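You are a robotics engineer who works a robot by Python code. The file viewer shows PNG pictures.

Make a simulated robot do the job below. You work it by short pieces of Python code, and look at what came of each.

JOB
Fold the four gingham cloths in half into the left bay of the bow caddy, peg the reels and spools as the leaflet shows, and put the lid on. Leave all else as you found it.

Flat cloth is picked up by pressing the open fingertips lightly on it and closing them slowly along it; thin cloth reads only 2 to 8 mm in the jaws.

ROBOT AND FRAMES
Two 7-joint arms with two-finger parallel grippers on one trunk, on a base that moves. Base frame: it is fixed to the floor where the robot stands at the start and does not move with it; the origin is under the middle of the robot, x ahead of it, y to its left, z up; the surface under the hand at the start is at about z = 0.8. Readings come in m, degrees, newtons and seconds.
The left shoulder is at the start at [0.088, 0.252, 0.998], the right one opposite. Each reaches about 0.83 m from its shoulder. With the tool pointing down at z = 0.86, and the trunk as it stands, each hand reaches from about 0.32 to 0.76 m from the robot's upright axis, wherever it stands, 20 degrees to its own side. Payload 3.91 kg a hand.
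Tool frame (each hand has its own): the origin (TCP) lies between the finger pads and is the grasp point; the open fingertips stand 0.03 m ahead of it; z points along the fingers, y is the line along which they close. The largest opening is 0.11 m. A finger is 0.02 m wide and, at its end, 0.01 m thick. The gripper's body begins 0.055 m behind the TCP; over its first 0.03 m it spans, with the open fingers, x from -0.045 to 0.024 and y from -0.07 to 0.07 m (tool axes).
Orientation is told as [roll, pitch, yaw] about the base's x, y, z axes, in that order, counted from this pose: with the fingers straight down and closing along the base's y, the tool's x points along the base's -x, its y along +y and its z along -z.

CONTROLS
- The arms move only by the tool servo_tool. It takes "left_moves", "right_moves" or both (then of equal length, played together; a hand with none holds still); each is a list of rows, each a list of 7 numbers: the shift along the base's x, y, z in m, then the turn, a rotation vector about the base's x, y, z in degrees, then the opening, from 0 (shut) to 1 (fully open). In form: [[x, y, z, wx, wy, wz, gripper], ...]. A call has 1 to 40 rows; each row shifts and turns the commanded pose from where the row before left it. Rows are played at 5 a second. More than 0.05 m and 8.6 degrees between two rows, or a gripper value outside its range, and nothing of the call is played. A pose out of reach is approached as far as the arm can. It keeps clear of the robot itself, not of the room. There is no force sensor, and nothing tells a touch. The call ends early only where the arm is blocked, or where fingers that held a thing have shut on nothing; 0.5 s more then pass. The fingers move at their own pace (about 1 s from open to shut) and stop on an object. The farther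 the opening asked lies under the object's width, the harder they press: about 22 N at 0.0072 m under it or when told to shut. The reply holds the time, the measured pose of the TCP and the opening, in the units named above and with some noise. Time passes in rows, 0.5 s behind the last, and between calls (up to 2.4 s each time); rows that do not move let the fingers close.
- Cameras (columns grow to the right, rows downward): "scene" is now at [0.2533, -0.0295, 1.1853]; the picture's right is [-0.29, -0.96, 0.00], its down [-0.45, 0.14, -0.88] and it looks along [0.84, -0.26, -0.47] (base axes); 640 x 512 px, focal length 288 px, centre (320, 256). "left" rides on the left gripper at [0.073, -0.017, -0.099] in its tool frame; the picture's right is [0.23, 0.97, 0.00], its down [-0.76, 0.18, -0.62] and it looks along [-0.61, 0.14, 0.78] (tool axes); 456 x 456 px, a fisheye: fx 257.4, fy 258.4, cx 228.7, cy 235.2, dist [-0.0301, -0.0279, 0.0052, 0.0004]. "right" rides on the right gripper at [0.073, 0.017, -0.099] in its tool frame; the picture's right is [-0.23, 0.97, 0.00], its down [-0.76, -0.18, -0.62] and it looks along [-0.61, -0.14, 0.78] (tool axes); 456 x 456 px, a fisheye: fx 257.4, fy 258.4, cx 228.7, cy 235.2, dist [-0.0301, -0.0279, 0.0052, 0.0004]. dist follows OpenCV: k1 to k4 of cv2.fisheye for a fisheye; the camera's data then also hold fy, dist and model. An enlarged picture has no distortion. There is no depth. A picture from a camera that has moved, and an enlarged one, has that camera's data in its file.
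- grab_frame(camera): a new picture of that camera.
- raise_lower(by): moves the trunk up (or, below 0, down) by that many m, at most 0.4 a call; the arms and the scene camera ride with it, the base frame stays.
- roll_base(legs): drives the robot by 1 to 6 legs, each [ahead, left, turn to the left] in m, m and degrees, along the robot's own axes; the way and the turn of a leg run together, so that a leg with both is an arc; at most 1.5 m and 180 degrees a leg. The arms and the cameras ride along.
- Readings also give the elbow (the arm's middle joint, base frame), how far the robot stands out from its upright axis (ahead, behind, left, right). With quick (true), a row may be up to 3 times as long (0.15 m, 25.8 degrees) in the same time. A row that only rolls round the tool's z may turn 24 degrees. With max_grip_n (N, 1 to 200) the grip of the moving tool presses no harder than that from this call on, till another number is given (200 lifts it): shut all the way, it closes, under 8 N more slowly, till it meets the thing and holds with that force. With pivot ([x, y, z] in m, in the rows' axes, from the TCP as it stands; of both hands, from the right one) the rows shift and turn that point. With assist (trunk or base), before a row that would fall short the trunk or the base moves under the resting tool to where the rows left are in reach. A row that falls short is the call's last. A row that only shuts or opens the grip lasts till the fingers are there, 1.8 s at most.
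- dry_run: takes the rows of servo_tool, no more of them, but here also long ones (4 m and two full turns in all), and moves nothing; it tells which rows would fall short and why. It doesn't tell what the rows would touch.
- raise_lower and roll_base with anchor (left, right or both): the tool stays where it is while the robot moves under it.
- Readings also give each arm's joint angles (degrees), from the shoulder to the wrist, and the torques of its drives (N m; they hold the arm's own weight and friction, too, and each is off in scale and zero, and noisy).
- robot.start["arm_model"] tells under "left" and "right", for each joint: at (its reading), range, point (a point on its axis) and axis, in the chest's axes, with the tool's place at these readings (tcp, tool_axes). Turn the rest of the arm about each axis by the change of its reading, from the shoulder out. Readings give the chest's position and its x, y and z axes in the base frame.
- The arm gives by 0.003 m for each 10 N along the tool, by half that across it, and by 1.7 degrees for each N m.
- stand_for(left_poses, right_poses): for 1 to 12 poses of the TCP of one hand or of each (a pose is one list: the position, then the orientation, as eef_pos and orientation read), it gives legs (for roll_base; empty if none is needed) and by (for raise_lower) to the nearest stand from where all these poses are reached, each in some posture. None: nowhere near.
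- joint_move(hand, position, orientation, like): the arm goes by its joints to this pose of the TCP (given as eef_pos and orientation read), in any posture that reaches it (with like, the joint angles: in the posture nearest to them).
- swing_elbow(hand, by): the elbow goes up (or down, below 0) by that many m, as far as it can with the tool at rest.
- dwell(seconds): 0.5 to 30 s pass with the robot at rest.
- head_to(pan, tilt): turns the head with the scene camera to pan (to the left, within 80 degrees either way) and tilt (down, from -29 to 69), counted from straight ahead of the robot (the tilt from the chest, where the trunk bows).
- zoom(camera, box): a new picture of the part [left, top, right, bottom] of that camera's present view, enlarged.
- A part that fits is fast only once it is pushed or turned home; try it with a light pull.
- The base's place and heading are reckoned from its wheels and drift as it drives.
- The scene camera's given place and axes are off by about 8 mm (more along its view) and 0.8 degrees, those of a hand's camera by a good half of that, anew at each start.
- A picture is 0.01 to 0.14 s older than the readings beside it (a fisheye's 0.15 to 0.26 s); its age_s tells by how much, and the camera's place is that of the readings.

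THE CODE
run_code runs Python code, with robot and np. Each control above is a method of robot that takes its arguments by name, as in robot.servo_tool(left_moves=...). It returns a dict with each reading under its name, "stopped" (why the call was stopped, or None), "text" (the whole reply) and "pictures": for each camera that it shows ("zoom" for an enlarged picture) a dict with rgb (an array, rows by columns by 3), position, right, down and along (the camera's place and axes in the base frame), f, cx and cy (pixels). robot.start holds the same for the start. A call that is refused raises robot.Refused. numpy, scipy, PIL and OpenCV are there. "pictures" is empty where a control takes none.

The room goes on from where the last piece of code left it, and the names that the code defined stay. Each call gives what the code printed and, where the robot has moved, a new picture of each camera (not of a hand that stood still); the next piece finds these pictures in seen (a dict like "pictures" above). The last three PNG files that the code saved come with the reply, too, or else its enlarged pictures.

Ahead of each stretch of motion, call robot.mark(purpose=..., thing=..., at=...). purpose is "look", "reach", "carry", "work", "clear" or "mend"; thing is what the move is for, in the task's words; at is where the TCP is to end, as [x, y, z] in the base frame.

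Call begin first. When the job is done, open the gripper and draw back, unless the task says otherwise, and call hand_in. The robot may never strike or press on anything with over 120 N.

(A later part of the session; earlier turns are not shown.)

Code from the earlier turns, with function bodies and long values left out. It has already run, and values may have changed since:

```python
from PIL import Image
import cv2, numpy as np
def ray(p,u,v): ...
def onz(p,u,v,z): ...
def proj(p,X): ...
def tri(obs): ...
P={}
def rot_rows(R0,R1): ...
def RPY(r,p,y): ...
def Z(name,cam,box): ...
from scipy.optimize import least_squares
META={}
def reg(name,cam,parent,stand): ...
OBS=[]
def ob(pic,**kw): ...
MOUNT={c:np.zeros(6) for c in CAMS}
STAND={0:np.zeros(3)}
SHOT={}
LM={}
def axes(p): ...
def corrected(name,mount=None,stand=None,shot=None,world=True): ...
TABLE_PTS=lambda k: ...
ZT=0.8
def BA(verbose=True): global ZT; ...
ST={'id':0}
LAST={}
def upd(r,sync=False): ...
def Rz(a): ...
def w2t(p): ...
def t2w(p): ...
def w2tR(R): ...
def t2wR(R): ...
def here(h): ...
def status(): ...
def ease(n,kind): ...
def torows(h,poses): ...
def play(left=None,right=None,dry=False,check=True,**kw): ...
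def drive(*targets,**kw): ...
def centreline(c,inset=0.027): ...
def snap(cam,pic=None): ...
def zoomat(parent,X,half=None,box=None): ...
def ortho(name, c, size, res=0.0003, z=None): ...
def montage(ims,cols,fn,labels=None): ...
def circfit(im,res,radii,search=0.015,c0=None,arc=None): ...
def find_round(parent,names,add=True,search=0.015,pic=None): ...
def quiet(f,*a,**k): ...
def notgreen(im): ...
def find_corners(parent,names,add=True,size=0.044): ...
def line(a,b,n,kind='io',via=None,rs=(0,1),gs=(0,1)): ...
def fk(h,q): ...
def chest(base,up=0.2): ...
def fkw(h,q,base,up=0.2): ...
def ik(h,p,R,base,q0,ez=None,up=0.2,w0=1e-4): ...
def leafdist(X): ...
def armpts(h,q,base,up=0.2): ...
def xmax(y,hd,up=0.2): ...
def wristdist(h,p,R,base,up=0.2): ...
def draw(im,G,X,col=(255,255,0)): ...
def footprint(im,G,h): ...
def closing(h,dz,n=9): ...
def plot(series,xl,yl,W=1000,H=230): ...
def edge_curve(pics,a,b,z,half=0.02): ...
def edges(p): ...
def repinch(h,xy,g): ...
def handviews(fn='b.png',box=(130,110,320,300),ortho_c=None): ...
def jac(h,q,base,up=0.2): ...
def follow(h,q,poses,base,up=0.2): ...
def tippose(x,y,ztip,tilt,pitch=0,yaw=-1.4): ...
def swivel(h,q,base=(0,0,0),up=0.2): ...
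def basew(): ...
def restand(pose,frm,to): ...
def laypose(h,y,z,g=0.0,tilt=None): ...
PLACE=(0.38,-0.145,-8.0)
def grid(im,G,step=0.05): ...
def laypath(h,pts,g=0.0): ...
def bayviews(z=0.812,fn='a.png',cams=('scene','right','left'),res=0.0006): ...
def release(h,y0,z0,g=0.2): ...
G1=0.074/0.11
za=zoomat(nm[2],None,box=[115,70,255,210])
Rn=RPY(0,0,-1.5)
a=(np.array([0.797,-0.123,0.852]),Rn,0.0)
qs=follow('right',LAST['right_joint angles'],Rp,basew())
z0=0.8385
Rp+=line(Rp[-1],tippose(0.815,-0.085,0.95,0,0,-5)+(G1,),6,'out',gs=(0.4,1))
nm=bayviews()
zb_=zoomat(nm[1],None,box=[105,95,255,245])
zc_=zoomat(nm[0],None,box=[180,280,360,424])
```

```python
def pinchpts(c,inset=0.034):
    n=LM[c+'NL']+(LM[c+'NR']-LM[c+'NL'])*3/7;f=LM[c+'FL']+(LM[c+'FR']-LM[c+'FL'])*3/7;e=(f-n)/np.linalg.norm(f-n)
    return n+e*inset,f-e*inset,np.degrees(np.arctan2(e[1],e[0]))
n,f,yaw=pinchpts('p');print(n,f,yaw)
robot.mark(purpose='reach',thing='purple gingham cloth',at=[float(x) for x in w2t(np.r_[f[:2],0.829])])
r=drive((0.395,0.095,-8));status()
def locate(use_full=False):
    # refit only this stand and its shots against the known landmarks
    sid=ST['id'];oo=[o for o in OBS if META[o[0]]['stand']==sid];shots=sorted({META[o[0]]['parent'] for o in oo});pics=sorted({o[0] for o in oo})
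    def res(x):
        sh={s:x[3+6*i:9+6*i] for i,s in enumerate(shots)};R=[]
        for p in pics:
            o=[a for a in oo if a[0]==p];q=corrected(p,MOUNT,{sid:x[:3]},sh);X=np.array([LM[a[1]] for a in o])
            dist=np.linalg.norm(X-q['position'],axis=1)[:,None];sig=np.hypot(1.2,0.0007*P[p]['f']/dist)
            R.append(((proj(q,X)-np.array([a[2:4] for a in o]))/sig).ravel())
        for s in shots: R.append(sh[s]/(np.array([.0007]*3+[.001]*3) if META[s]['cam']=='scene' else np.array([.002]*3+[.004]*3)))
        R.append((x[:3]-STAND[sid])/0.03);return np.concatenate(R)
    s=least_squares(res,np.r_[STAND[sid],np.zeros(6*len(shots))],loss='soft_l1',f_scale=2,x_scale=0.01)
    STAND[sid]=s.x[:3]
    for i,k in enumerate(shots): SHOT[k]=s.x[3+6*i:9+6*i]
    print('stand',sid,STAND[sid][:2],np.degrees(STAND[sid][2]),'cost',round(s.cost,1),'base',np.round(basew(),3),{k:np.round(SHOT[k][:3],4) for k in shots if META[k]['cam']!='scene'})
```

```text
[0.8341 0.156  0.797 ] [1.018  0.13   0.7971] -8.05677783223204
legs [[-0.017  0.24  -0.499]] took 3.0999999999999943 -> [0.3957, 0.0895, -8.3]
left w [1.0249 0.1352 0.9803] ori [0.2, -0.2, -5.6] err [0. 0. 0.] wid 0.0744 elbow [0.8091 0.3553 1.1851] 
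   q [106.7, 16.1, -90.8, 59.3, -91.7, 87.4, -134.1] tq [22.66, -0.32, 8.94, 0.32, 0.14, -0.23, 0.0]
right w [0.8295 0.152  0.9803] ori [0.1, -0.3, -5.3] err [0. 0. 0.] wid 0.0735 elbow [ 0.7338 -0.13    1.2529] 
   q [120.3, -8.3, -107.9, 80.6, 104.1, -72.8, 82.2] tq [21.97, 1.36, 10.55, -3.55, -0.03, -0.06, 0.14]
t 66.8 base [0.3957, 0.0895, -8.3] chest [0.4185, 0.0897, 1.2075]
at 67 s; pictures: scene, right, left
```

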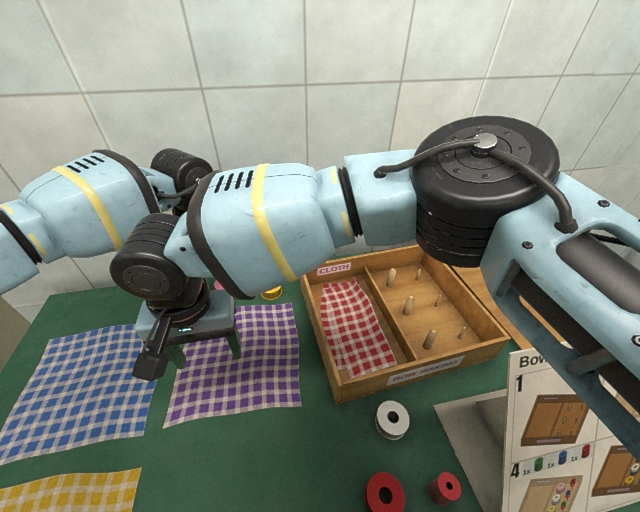

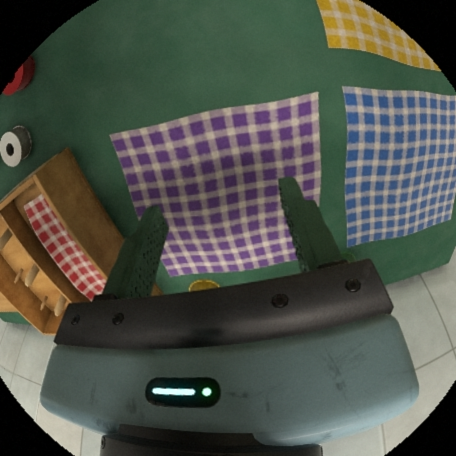

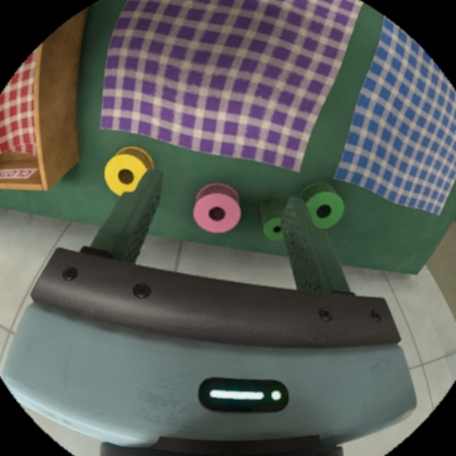

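```python
def fix(scene=(),left=(),right=(),show=True,fresh=False):
    I=[];L=[];pars={}
    for cam,names in(('scene',scene),('left',left),('right',right)):
        if not names: continue
        par=snap(cam);pars[cam]=par
        a,b=quiet(find_round,par,[k for k in names if k[0] in'RS']);I+=a;L+=b
        a,b=quiet(find_corners,par,[k for k in names if k[0] in'rpby']);I+=a;L+=b
    if show: montage([cv2.resize(i,(160,160)) for i in I],8,'m.png',L)
    locate();return pars
pars=fix(scene=['Rwhite','Sred','pNL','pNR','pFR','bNR','bNL','yFR'],left=['Rpink','pFL','pFR','bFR','bFL'],right=['pNL','pNR','pFR','bNR','bFR','yFR'])
def plan_view(c,pars,n,f,yaw,w=0.074):
    ims=[]
    for h,ctr in(('left',f),('right',n)):
        im,G=ortho(pars[h],[ctr[0],ctr[1]-0.018,ZT+0.002],(0.14,0.32),0.0004);im=cv2.convertScaleAbs(im,alpha=1.3)
        R=RPY(0,0,yaw)
        for s in(-1,1): draw(im,G,[ctr+R.apply([x,s*y,0]) for x,y in((-.01,w/2),(.01,w/2),(.01,w/2+.01),(-.01,w/2+.01))],(0,255,255))
        for k in range(8):
            draw(im,G,[LM[c+'NL']+(LM[c+'NR']-LM[c+'NL'])*k/7,LM[c+'FL']+(LM[c+'FR']-LM[c+'FL'])*k/7])
        for k in(0,1,6,7): draw(im,G,[LM[c+'NL']+(LM[c+'FL']-LM[c+'NL'])*k/7,LM[c+'NR']+(LM[c+'FR']-LM[c+'NR'])*k/7])
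        ims.append(im)
    montage(ims,1,'a.png')
n,f,yaw=pinchpts('p');plan_view('p',pars,n,f,yaw)
```

```text
stand 3 [0.0041 0.0045] -0.10236420820360986 cost 265.7 base [ 0.4    0.093 -8.402] {'181left': array([-0.0007, -0.0002,  0.0001]), '187right': array([-0.0001,  0.0002,  0.    ])}
at 67 s; pictures: m.png, a.png
```

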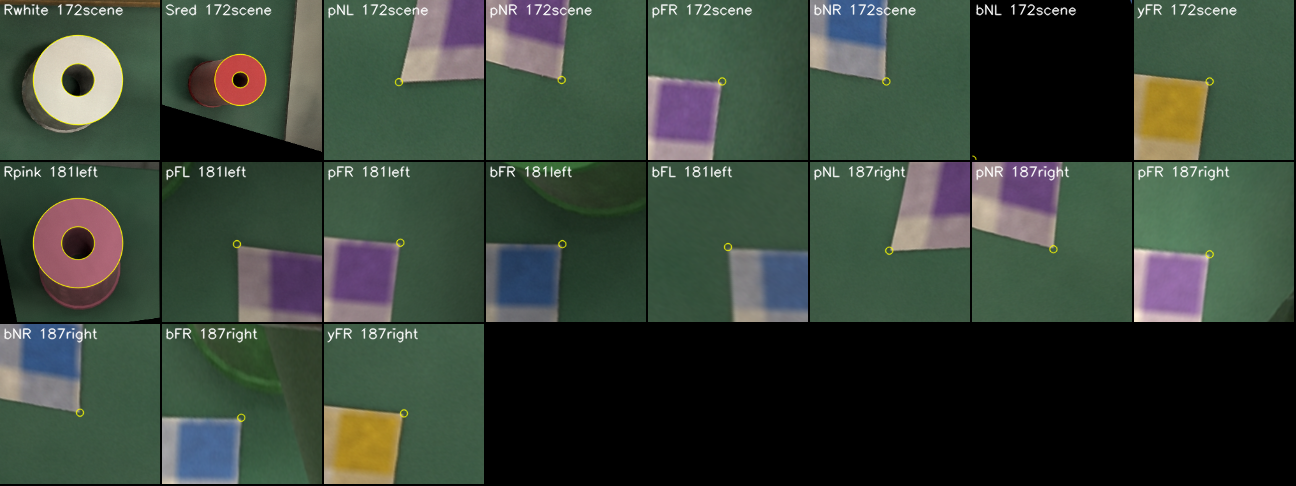

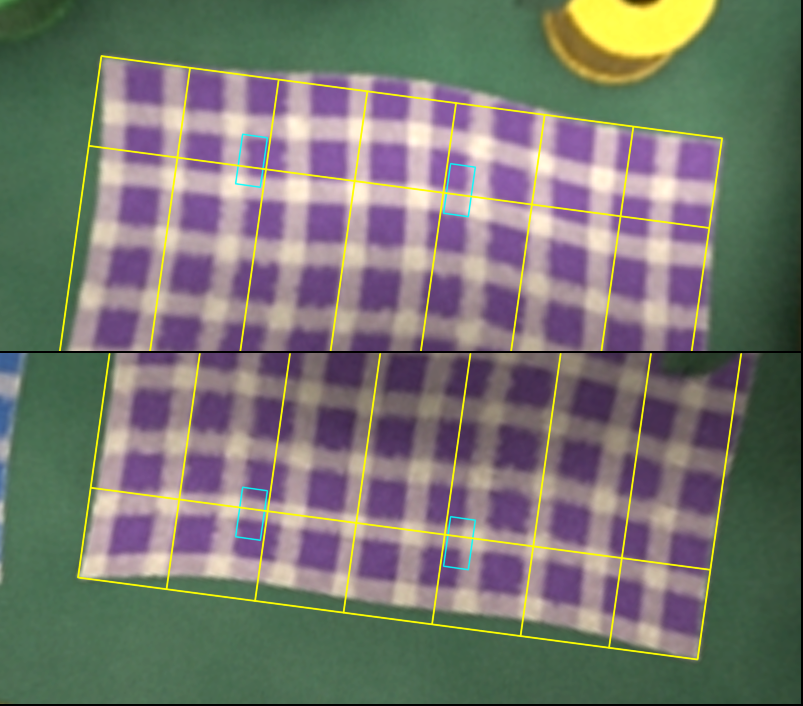

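```python
OBS[:]=[o for o in OBS if not(META[o[0]]['parent']==pars['scene'] and o[1]=='bNL')];locate()
def pinchposes(c,z=0.829):
    n,f,yaw=pinchpts(c);R=RPY(0,0,yaw);off=R.apply([0.005,-0.003,0])
    return (np.r_[(f+off)[:2],z],R,G1),(np.r_[(n+off)[:2],z],R,G1)
pL,pR=pinchposes('p');print(pL[0],pR[0])
def down(h,p,n=8):
    a=here(h);top=(p[0]+[0,0,0.012],p[1],p[2])
    return line(a,top,n,'io',via=[np.r_[p[0][:2],(a[0][2]+p[0][2])/2+0.02]],rs=(0,0.7),gs=(0,0.5))+[(p[0]+[0,0,0.005],p[1],p[2]),p]
Lp=down('left',pL);Rp=down('right',pR)
qs=follow('right',LAST['right_joint angles'],Rp,basew());print('leaf',min(leafdist(armpts('right',q,basew())) for q in qs))
r=play(Lp,Rp);status()
```

```text
stand 3 [0.0036 0.0005] 0.12366249299053597 cost 1.5 base [ 0.399  0.091 -8.176] {'181left': array([-0.    , -0.0001,  0.    ]), '187right': array([ 0.0009,  0.0008, -0.    ])}
[1.0225 0.1263 0.829 ] [0.8386 0.1523 0.829 ]
leaf 0.1482145921819093
left w [1.0224 0.1264 0.831 ] ori [-0.1, -0.1, -8.0] err [-0.0001  0.0001  0.002 ] wid 0.0744 elbow [0.7968 0.3182 1.1079] 
   q [93.5, 9.5, -94.4, 45.8, -96.6, 74.1, -142.0] tq [19.35, -0.81, 5.41, 2.1, 0.2, -0.32, 0.03]
right w [0.8381 0.152  0.8298] ori [0.1, 0.0, -7.9] err [-0.0005 -0.0003  0.0008] wid 0.0735 elbow [ 0.7309 -0.102   1.158 ] 
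   q [104.2, -13.7, -118.8, 67.9, 95.9, -62.5, 81.1] tq [21.04, -1.67, 8.42, -2.49, -0.19, 0.24, 0.16]
t 69.4 base [0.3957, 0.0896, -8.3] chest [0.4175, 0.0896, 1.2076]
at 69 s; pictures: scene, right, left
```

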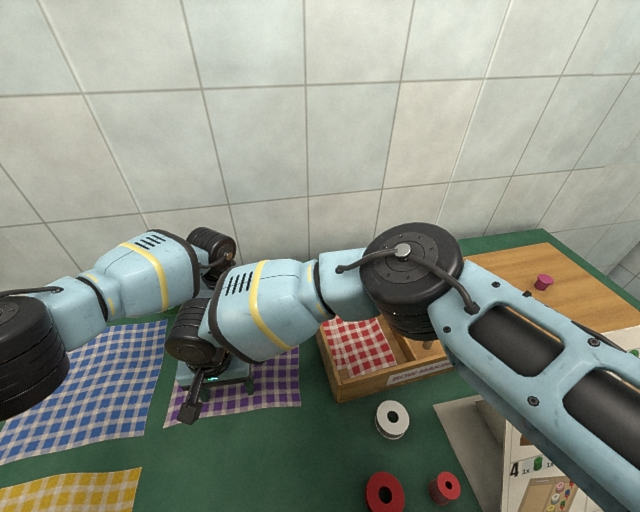

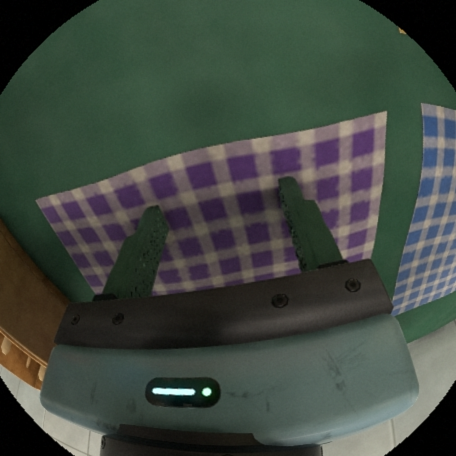

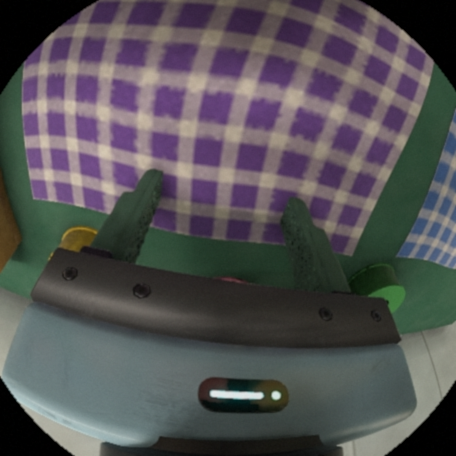

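```python
robot.mark(purpose='work',thing='pinch the purple gingham cloth along its centre line',at=[float(x) for x in w2t(pL[0])])
r=play(closing('left',0.0,14),closing('right',-0.0013,14),check=False);status()
```

```text
left w [1.0233 0.1261 0.8325] ori [0.0, -0.2, -8.3] err [ 0.0008 -0.0002  0.0035] wid 0.0099 elbow [0.7972 0.3181 1.1089] 
   q [93.7, 9.5, -94.4, 45.9, -96.6, 74.1, -142.2] tq [17.85, -1.5, 4.72, 1.71, 0.31, -0.1, -0.04]
right w [0.8387 0.152  0.8296] ori [-0.1, -0.3, -8.5] err [ 0.0001 -0.0003  0.0019] wid 0.0022 elbow [ 0.7309 -0.102   1.158 ] 
   q [104.2, -13.8, -118.8, 67.8, 95.7, -62.7, 81.8] tq [18.82, -2.66, 8.15, -1.27, 0.47, 0.05, 0.13]
t 75.3 base [0.3958, 0.0896, -8.3] chest [0.4178, 0.0895, 1.2076]
at 75 s; pictures: scene, right, left
```

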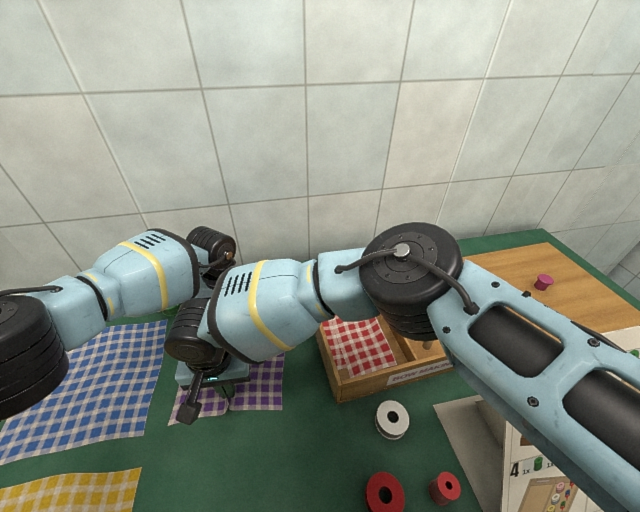

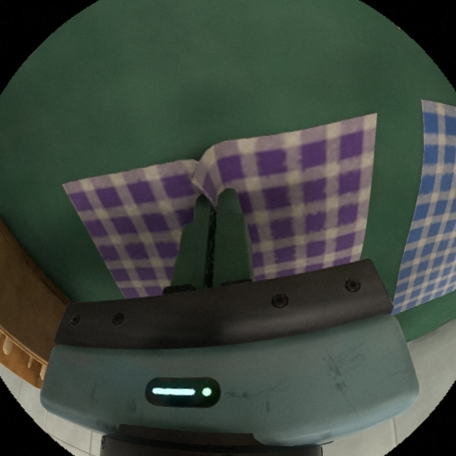

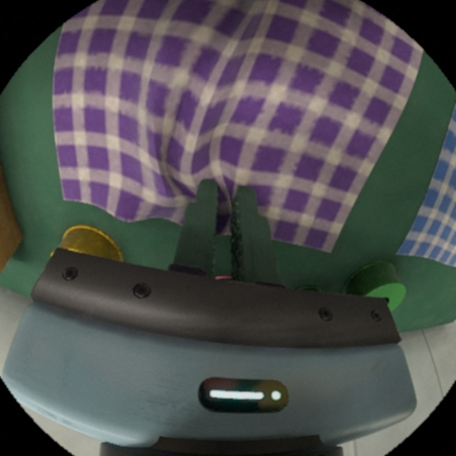

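```python
ln4,rn4=handviews(box=(110,70,340,300))
ims=[]
for h,par,c in(('left',ln4,pL[0]),('right',rn4,pR[0])):
    im,G=ortho(par,[c[0]-(0.04 if h=='left' else 0),c[1]-0.018,ZT+0.003],(0.18,0.32),0.0004);im=cv2.convertScaleAbs(im,alpha=1.5);footprint(im,G,h)
    draw(im,G,[LM['p'+k] for k in('NL','NR','FR','FL')]);ims.append(im)
montage(ims,1,'a.png')
sn=snap('scene',seen['scene']);Image.fromarray(P[zoomat(sn,None,box=[160,330,300,442])]['rgb']).save('c.png')
```

```text
at 75 s; pictures: b.png, a.png, c.png
```

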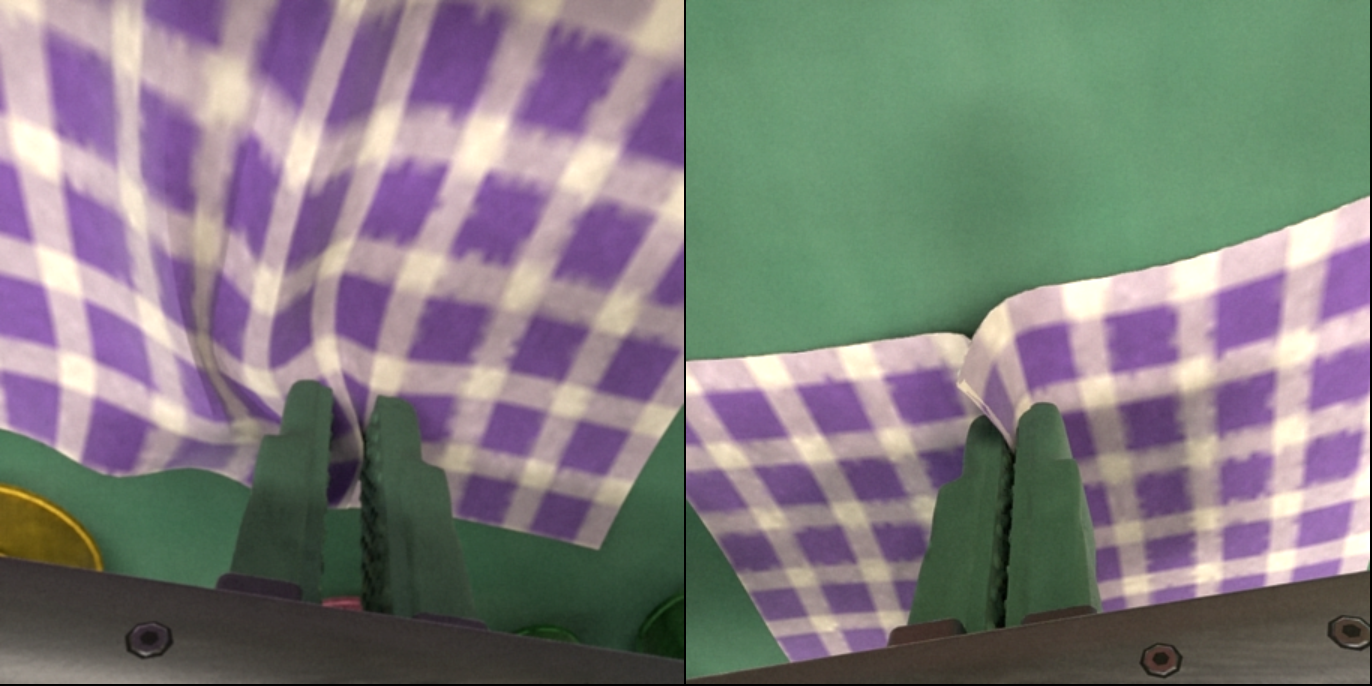

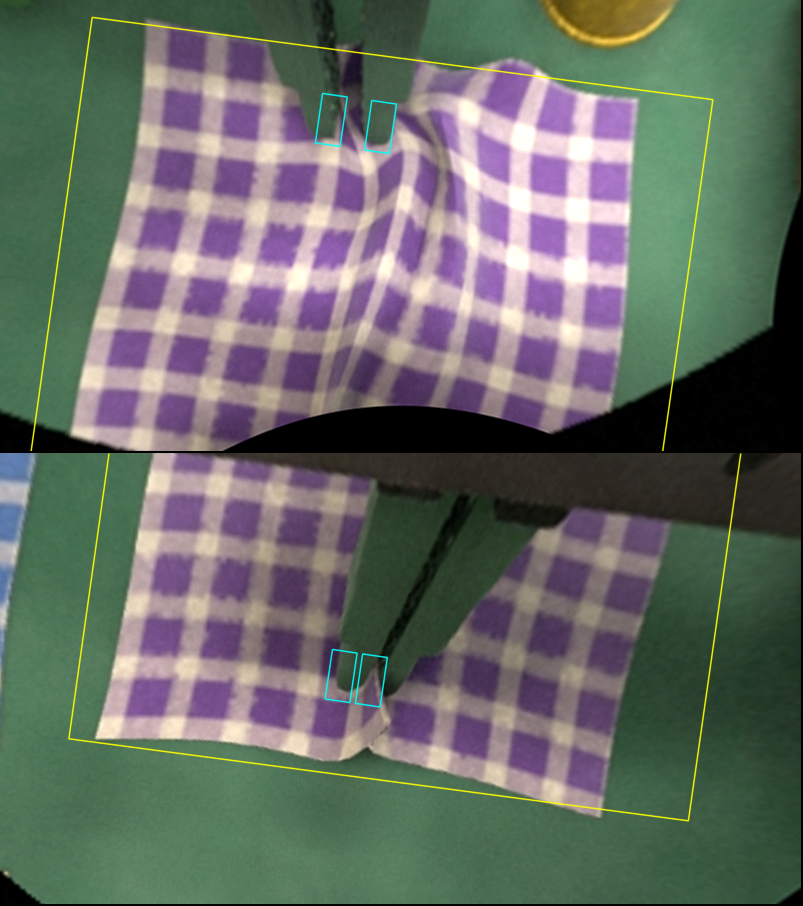

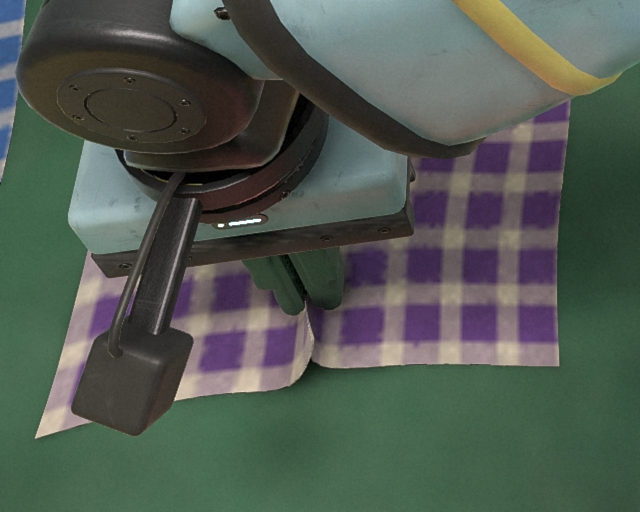

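```python
z1=zoomat(ln4,None,box=[180,160,280,260]);z2=zoomat(ln4,None,box=[130,0,330,200]);z3=zoomat(rn4,None,box=[160,125,250,215])
montage([cv2.resize(cv2.convertScaleAbs(P[k]['rgb'],alpha=1.9),None,fx=1.3,fy=1.3) for k in(z1,z2,z3)],3,'b.png')
```

```text
at 75 s; pictures: b.png
```

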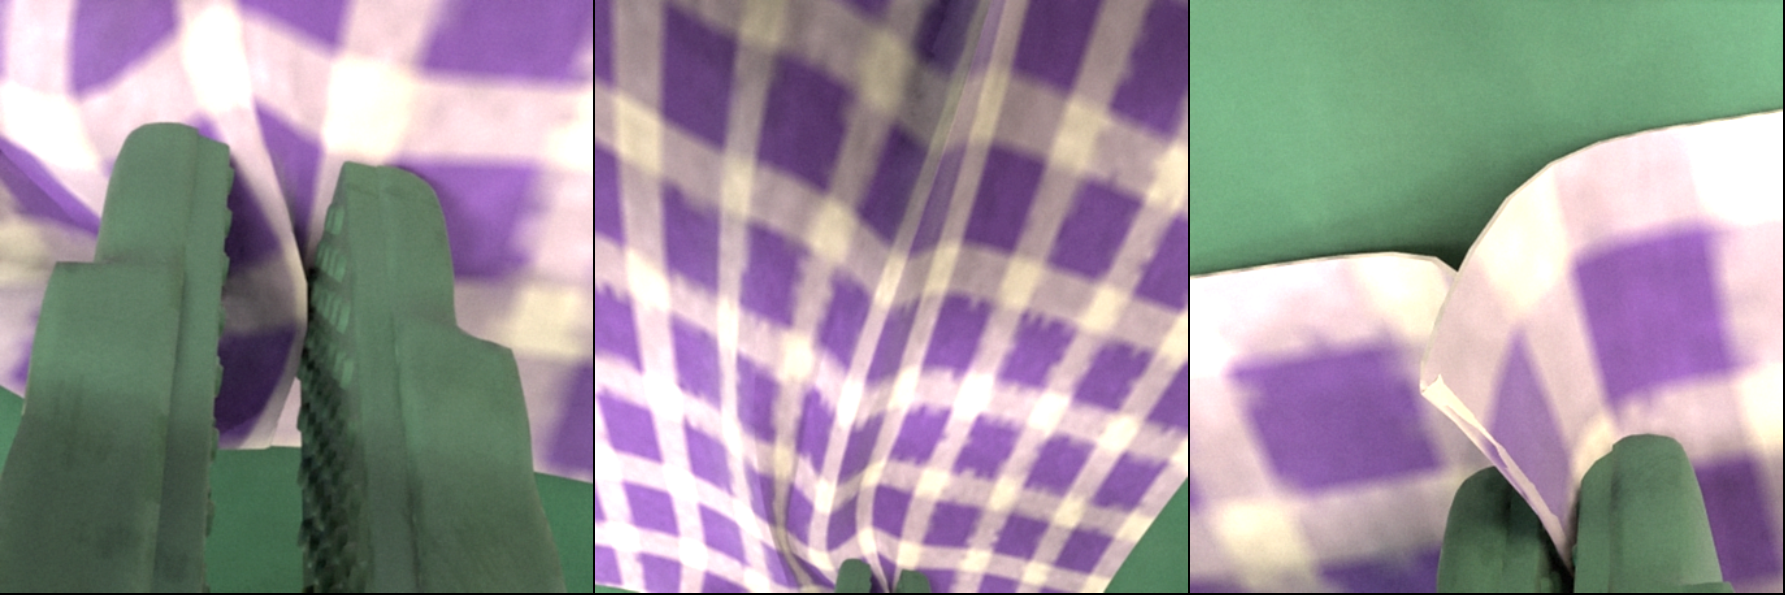

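```python
robot.mark(purpose='work',thing='fold the purple gingham cloth in half by lifting its centre line',at=[float(x) for x in w2t(pL[0]+[0,0,0.15])])
def up(h,dzs):
    p,R,g=here(h);return [(p+[0,0,d],R,g) for d in dzs]
r=play(up('left',[0.003,0.008,0.015,0.024,0.035]),up('right',[0.003,0.008,0.015,0.024,0.035]));status()
```

```text
left w [1.0221 0.1257 0.8638] ori [0.0, -0.1, -8.2] err [-0.0004 -0.0006 -0.0002] wid 0.0025 elbow [0.8019 0.3301 1.1249] 
   q [96.5, 11.7, -93.8, 51.1, -96.0, 77.1, -139.5] tq [23.53, -0.59, 8.28, 1.14, 0.1, -0.23, 0.01]
right w [0.838  0.152  0.8627] ori [-0.2, -0.2, -8.4] err [-0.0006 -0.0003  0.    ] wid 0.0022 elbow [ 0.7348 -0.11    1.1778] 
   q [107.7, -12.3, -116.0, 71.5, 96.7, -65.4, 82.9] tq [22.59, -0.61, 10.23, -2.72, 0.22, -0.18, 0.09]
t 76.7 base [0.3957, 0.0896, -8.3] chest [0.4186, 0.0895, 1.2076]
at 77 s; pictures: scene, right, left
```

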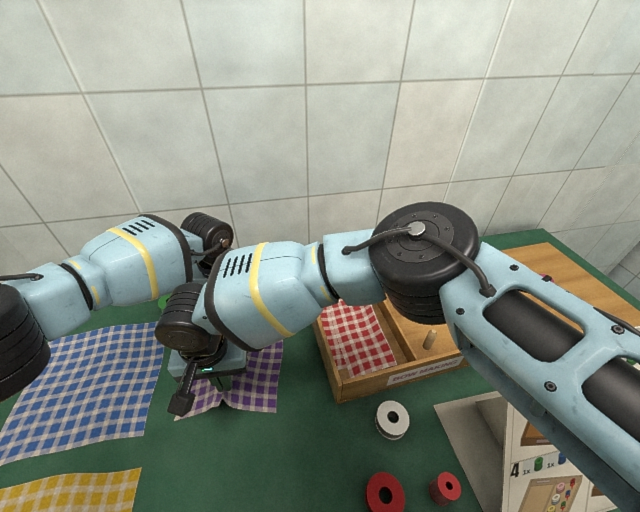

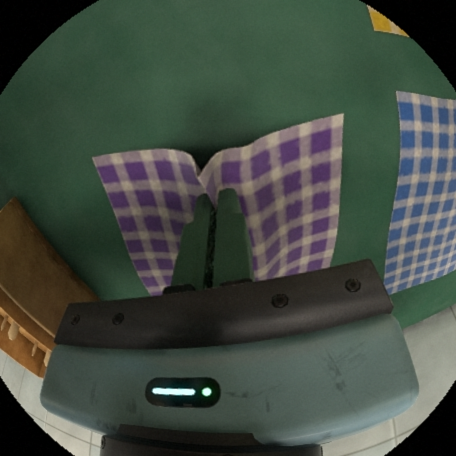

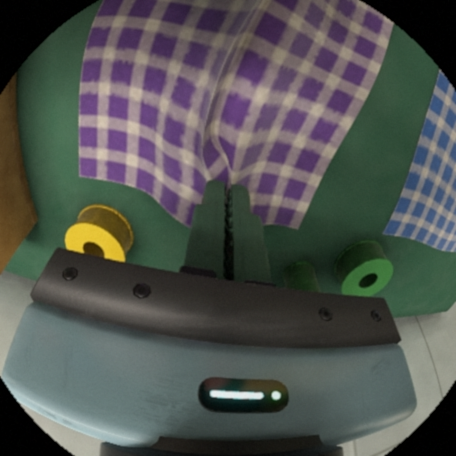

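```python
SP=np.linalg.norm(here('left')[0][:2]-here('right')[0][:2]);print('spacing',SP)
XN=0.823;LEAN=-8
def lift_paths(ztip=0.955,n=9):
    b=basew();paths={}
    for h in('left','right'):
        a=here(h);c=restand(laypose(h,-0.025,ztip),PLACE,b)
        paths[h]=line(a,c,n,'io',via=[a[0]+[0,0,0.05]],rs=(0.2,1))
    reh={h:paths[h]+[restand(p,PLACE,b) for p in line(laypose(h,-0.025,ztip),laypose(h,-0.185,0.83),10)] for h in paths}
    print(play(reh['left'],reh['right'],dry=True),[p[-1][0] for p in paths.values()]);return paths
paths=lift_paths(0.96)
r=play(paths['left'],paths['right']);status()
print(leafdist(armpts('right',LAST['right_joint angles'],PLACE)),swivel('right',LAST['right_joint angles']))
```

```text
spacing 0.18568366542482634
every row is in reach [array([1.0269, 0.1989, 0.9893]), array([0.8424, 0.2044, 0.9895])]
left w [1.0268 0.1994 0.9895] ori [9.7, -8.0, -1.7] err [-0.0001  0.0005  0.0002] wid 0.0025 elbow [0.8037 0.4053 1.1998] 
   q [109.9, 24.9, -95.4, 72.9, -100.2, 88.6, -124.3] tq [22.06, -1.08, 9.88, -0.1, -0.23, -0.35, 0.17]
right w [0.8423 0.2041 0.9896] ori [9.9, -0.1, -2.0] err [-0.0001 -0.0003  0.0001] wid 0.0022 elbow [ 0.734  -0.1117  1.235 ] 
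   q [117.0, -11.5, -103.5, 73.6, 103.9, -68.2, 76.1] tq [22.08, 0.13, 11.25, -2.23, 0.33, 0.03, 0.19]
t 79.1 base [0.3957, 0.0896, -8.3] chest [0.419, 0.0894, 1.2069]
0.1682617629535838 (np.float64(73.50570801901411), np.float64(0.16730999475766514))
at 79 s; pictures: scene, right, left
```

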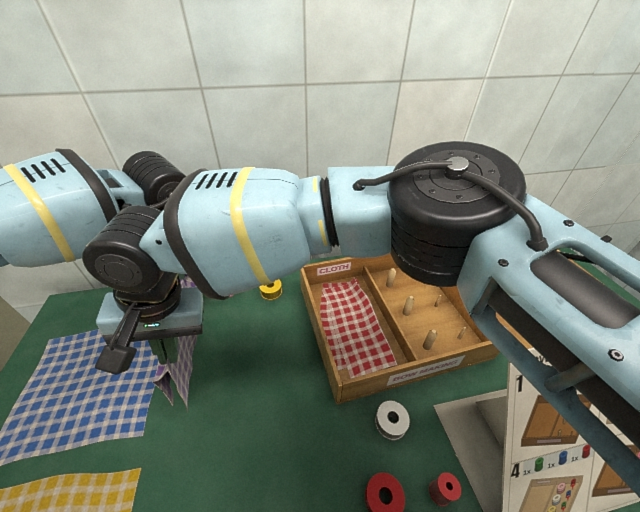

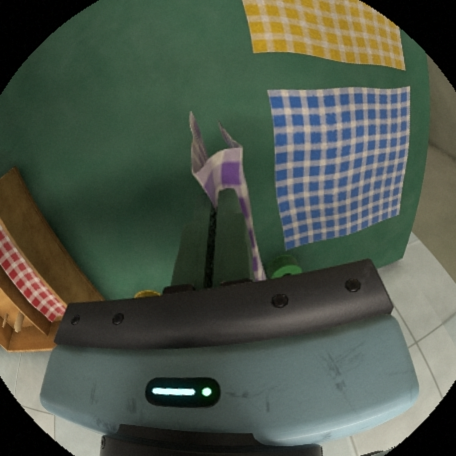

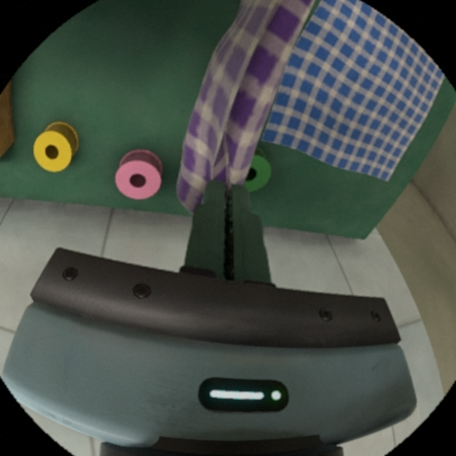

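```python
sn=snap('scene',seen['scene']);rn=snap('right',seen['right'])
print('corners',tri([(corrected(sn),173,404),(corrected(rn),219,123)]),tri([(corrected(sn),186,407),(corrected(rn),190,112)]))
qs=follow('right',LAST['right_joint angles'],line(laypose('right',-0.025,0.96),laypose('right',-0.185,0.83),8),PLACE);print('leaf',[round(leafdist(armpts('right',q,PLACE)),3) for q in qs])
robot.mark(purpose='carry',thing='purple gingham cloth to the left bay',at=[1.012,-0.187,0.86])
r=drive(PLACE)
pars=fix(scene=['Rwhite','Rgreen','bFR'],left=['Rpink','Sgreen','Rgreen','bFR'],right=['Rwhite','bNR','bFR']);status()
```

```text
corners (array([0.8176, 0.2261, 0.8711]), [0.0004, 0.0004]) (array([0.8   , 0.2038, 0.8811]), [0.002, 0.002])
leaf [np.float64(0.165), np.float64(0.161), np.float64(0.155), np.float64(0.147), np.float64(0.138), np.float64(0.131), np.float64(0.125), np.float64(0.121)]
legs [[ 0.014 -0.236  0.176]] took 3.8000000000000114 -> [0.3728, -0.1441, -7.9]
stand 4 [ 0.0046 -0.0003] 0.04722997793530356 cost 0.9 base [ 0.378 -0.144 -7.853] {'209left': array([-0.0006,  0.    ,  0.    ]), '214right': array([0.0009, 0.0006, 0.0001])}
left w [ 1.0067 -0.0349  0.9893] ori [9.9, -7.9, -1.4] err [0. 0. 0.] wid 0.0025 elbow [0.7837 0.1694 1.1999] 
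   q [109.9, 24.8, -95.4, 72.9, -100.2, 88.7, -124.2] tq [21.97, -0.93, 9.72, -0.14, -0.17, -0.31, -0.04]
right w [ 0.8223 -0.0309  0.9893] ori [9.9, -0.1, -1.6] err [0. 0. 0.] wid 0.0022 elbow [ 0.7158 -0.3476  1.2351] 
   q [117.0, -11.6, -103.5, 73.6, 103.9, -68.2, 76.1] tq [21.75, 0.5, 11.06, -2.36, 0.38, 0.15, 0.12]
t 82.9 base [0.3728, -0.1441, -7.9] chest [0.3984, -0.1467, 1.207]
at 85 s; pictures: scene, right, left, m.png
```

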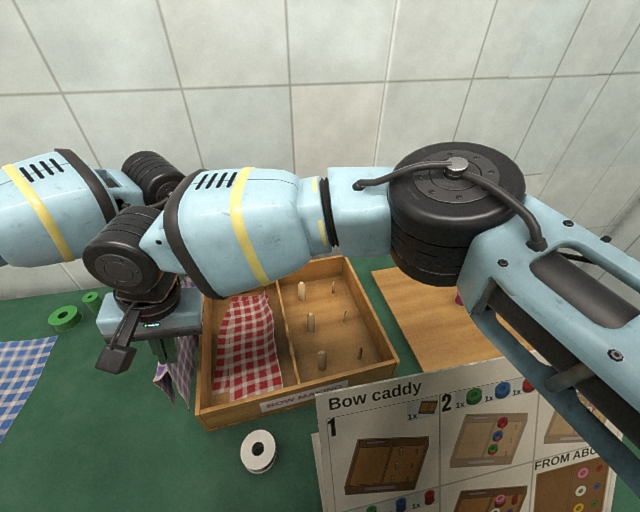

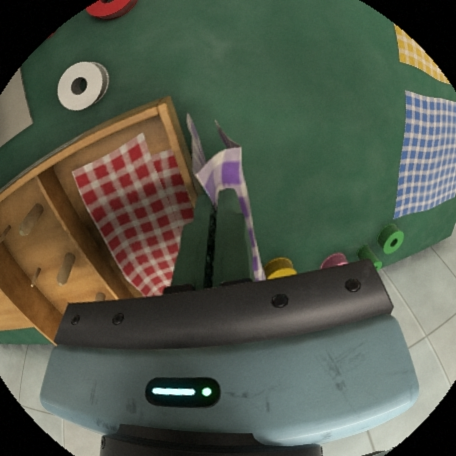

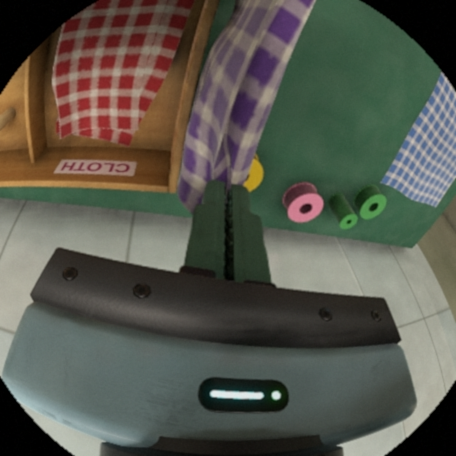

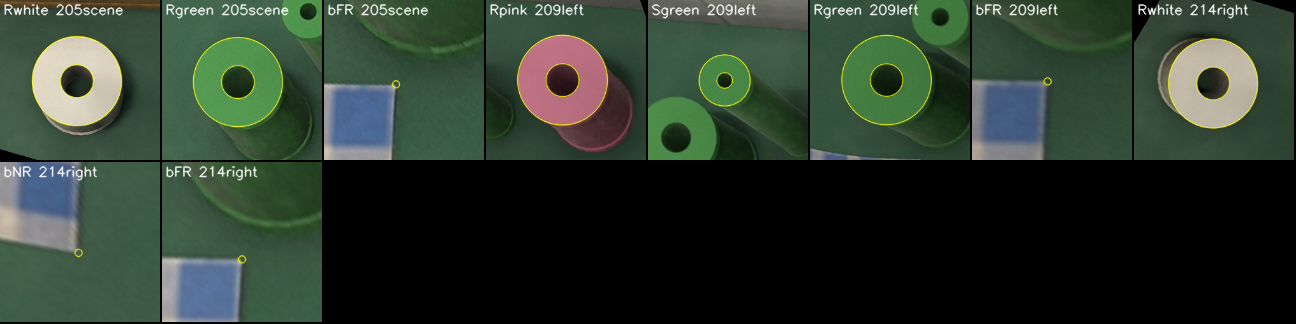

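```python
XN=0.827
pts=[(-0.037,0.954),(-0.048,0.944),(-0.062,0.931),(-0.077,0.916),(-0.092,0.901),(-0.107,0.886),(-0.121,0.873),(-0.134,0.862),(-0.146,0.854),(-0.157,0.848),(-0.166,0.844),(-0.172,0.842)]
robot.mark(purpose='carry',thing='lay the folded purple gingham cloth in the left bay',at=[float(x) for x in w2t(laypose('left',-0.172,0.842)[0])])
r=play(laypath('left',pts),laypath('right',pts));status()
print(leafdist(armpts('right',LAST['right_joint angles'],basew())))
def baylook(z=0.82):
    nm=bayviews(z)
    za=zoomat(nm[1],None,box=[120,90,360,330]);zb_=zoomat(nm[2],None,box=[120,10,400,290]);zc_=zoomat(nm[0],None,box=[180,280,360,424])
    montage([cv2.convertScaleAbs(P[k]['rgb'],alpha=1.5) for k in(za,zb_,zc_)],3,'b.png');return nm
nm=baylook()
```

```text
left w [ 1.0111 -0.1814  0.8717] ori [9.9, -7.8, -1.4] err [-0.0004  0.0007  0.0004] wid 0.0025 elbow [ 0.7617 -0.0125  1.129 ] 
   q [97.5, -7.1, -97.9, 32.0, -103.6, 78.7, -130.1] tq [23.33, -0.96, 4.43, 1.01, -0.15, -0.38, 0.09]
right w [ 0.827  -0.1775  0.8719] ori [10.0, -0.1, -1.7] err [ 0.0001 -0.0003  0.0004] wid 0.0022 elbow [ 0.7139 -0.4675  1.1869] 
   q [109.2, 8.9, -114.6, 89.3, 93.2, -55.8, 72.7] tq [23.2, -1.48, 10.93, -1.37, 0.38, -0.05, 0.1]
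t 87.4 base [0.3728, -0.1443, -7.9] chest [0.3982, -0.1464, 1.2074]
0.1256998647722397
at 87 s; pictures: scene, right, left, a.png, b.png
```

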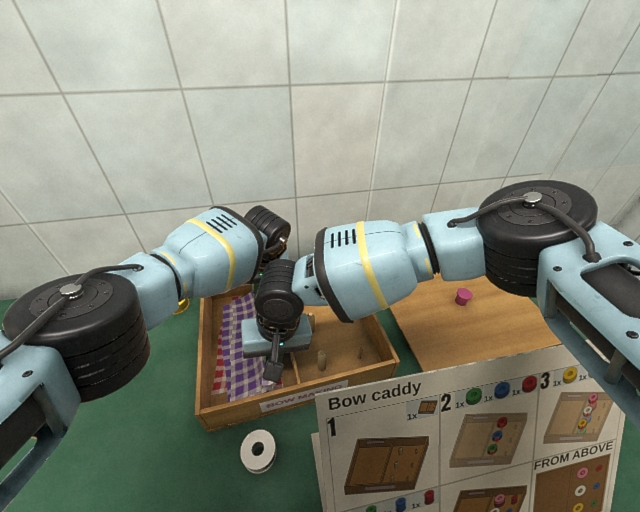

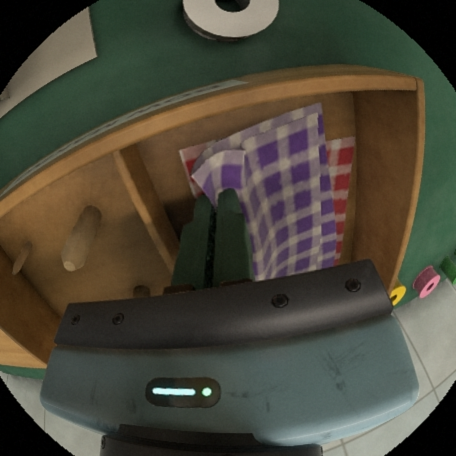

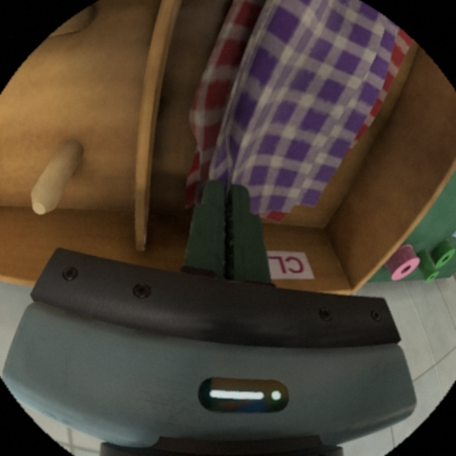

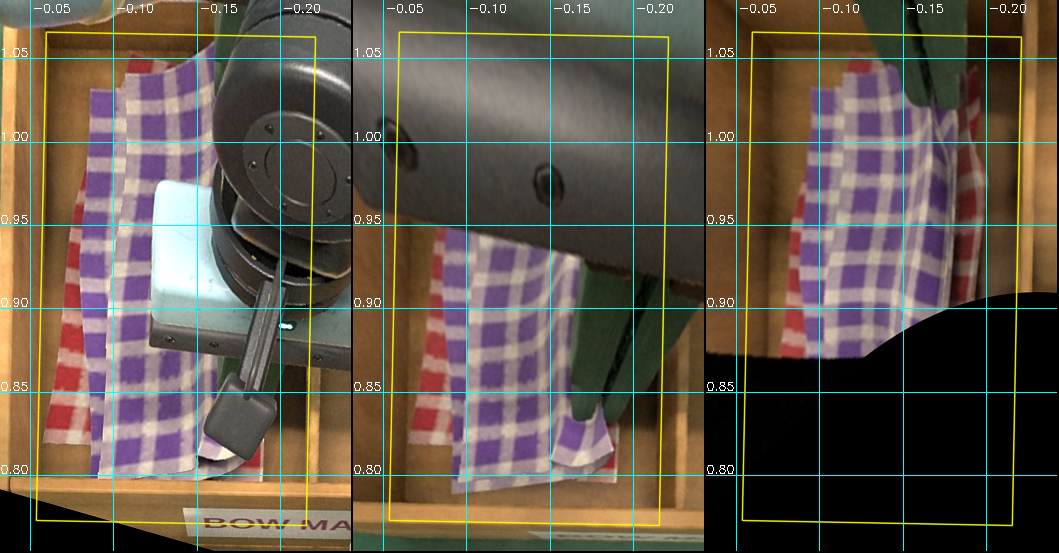

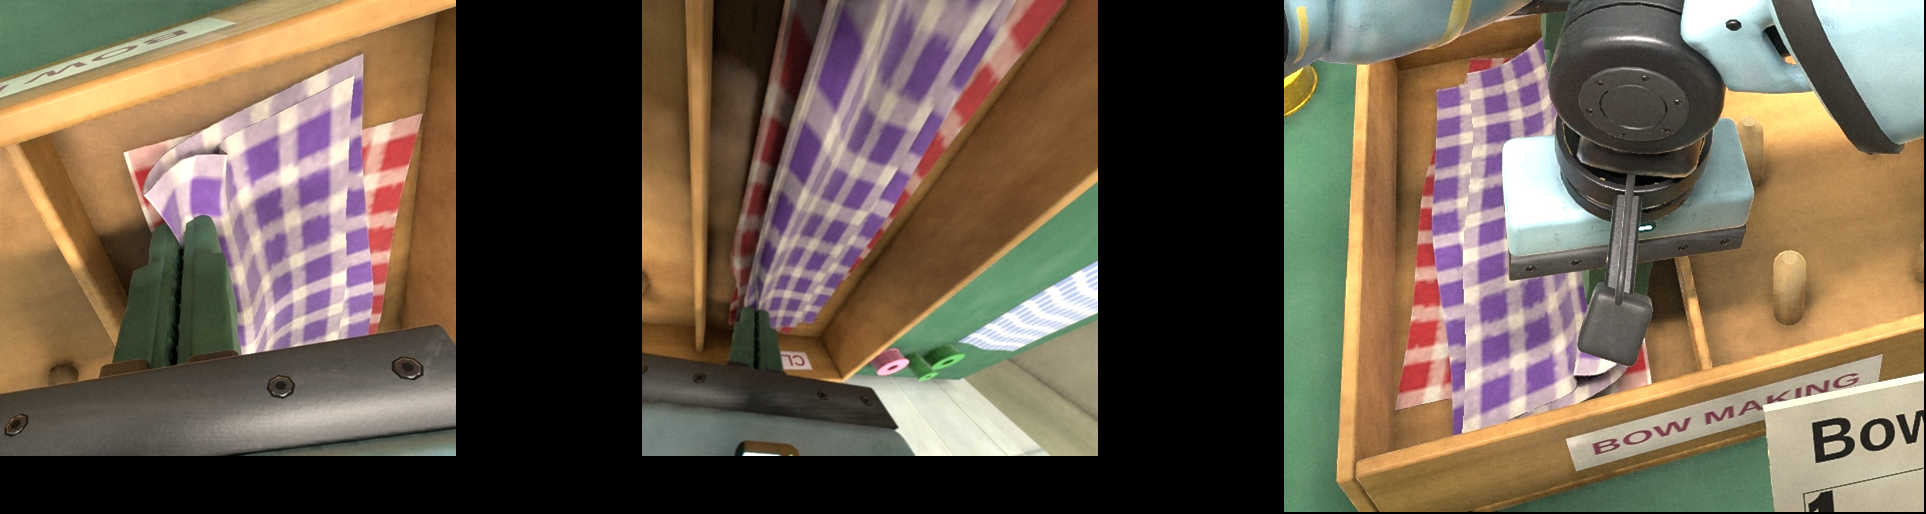

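```python
pts=[(-0.178,0.841),(-0.184,0.840),(-0.188,0.840)]
def release(h,y0,z0,g=0.2):
    return [laypose(h,y0,z0,g*0.6),laypose(h,y0,z0+0.001,g),laypose(h,y0-0.002,z0+0.005,g),laypose(h,y0-0.007,z0+0.013,g),laypose(h,y0-0.013,z0+0.024,g),laypose(h,y0-0.016,z0+0.038,g),laypose(h,y0-0.014,z0+0.055,g)]
Lp=laypath('left',[(y+0.003,z) for y,z in pts])+release('left',-0.185,0.840);Rp=laypath('right',pts)+release('right',-0.188,0.840)
Lp+=line(Lp[-1],tippose(1.01,-0.095,0.95,0,0,-4)+(G1,),7,'out',via=[Lp[-1][0]+[0,0,0.04]])
Rp+=line(Rp[-1],tippose(0.815,-0.085,0.95,0,0,-4)+(G1,),7,'out',via=[Rp[-1][0]+[0,0,0.04]])
print(play(Lp,Rp,dry=True))
robot.mark(purpose='clear',thing='let go of the purple gingham cloth',at=[float(x) for x in w2t(Lp[-1][0])])
r=play(Lp,Rp);status()
def baylook2(z=0.82):
    nm=bayviews(z)
    za=zoomat(nm[1],None,box=[90,90,290,290]);zb_=zoomat(nm[2],None,box=[90,20,290,220]);zc_=zoomat(nm[0],None,box=[180,280,360,424])
    montage([cv2.convertScaleAbs(P[k]['rgb'],alpha=1.5) for k in(za,zb_,zc_)],3,'b.png');return nm
nm=baylook2()
```

```text
every row is in reach
left w [ 1.01   -0.0942  0.9801] ori [0.1, 0.0, -4.0] err [0.     0.0008 0.0001] wid 0.0738 elbow [0.7884 0.1204 1.181 ] 
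   q [105.8, 16.2, -89.0, 58.1, -93.0, 88.2, -134.2] tq [22.7, -0.22, 8.92, 0.96, 0.15, -0.18, 0.01]
right w [ 0.8148 -0.0849  0.9805] ori [-0.1, 0.1, -4.2] err [-0.0002  0.0001  0.0005] wid 0.0744 elbow [ 0.7159 -0.3658  1.2512] 
   q [119.7, -8.4, -107.6, 79.3, 104.2, -73.6, 80.3] tq [21.46, 1.19, 11.01, -2.98, 0.09, 0.06, 0.08]
t 96.0 base [0.3728, -0.1442, -7.9] chest [0.3979, -0.1461, 1.2078]
at 96 s; pictures: scene, right, left, a.png, b.png
```

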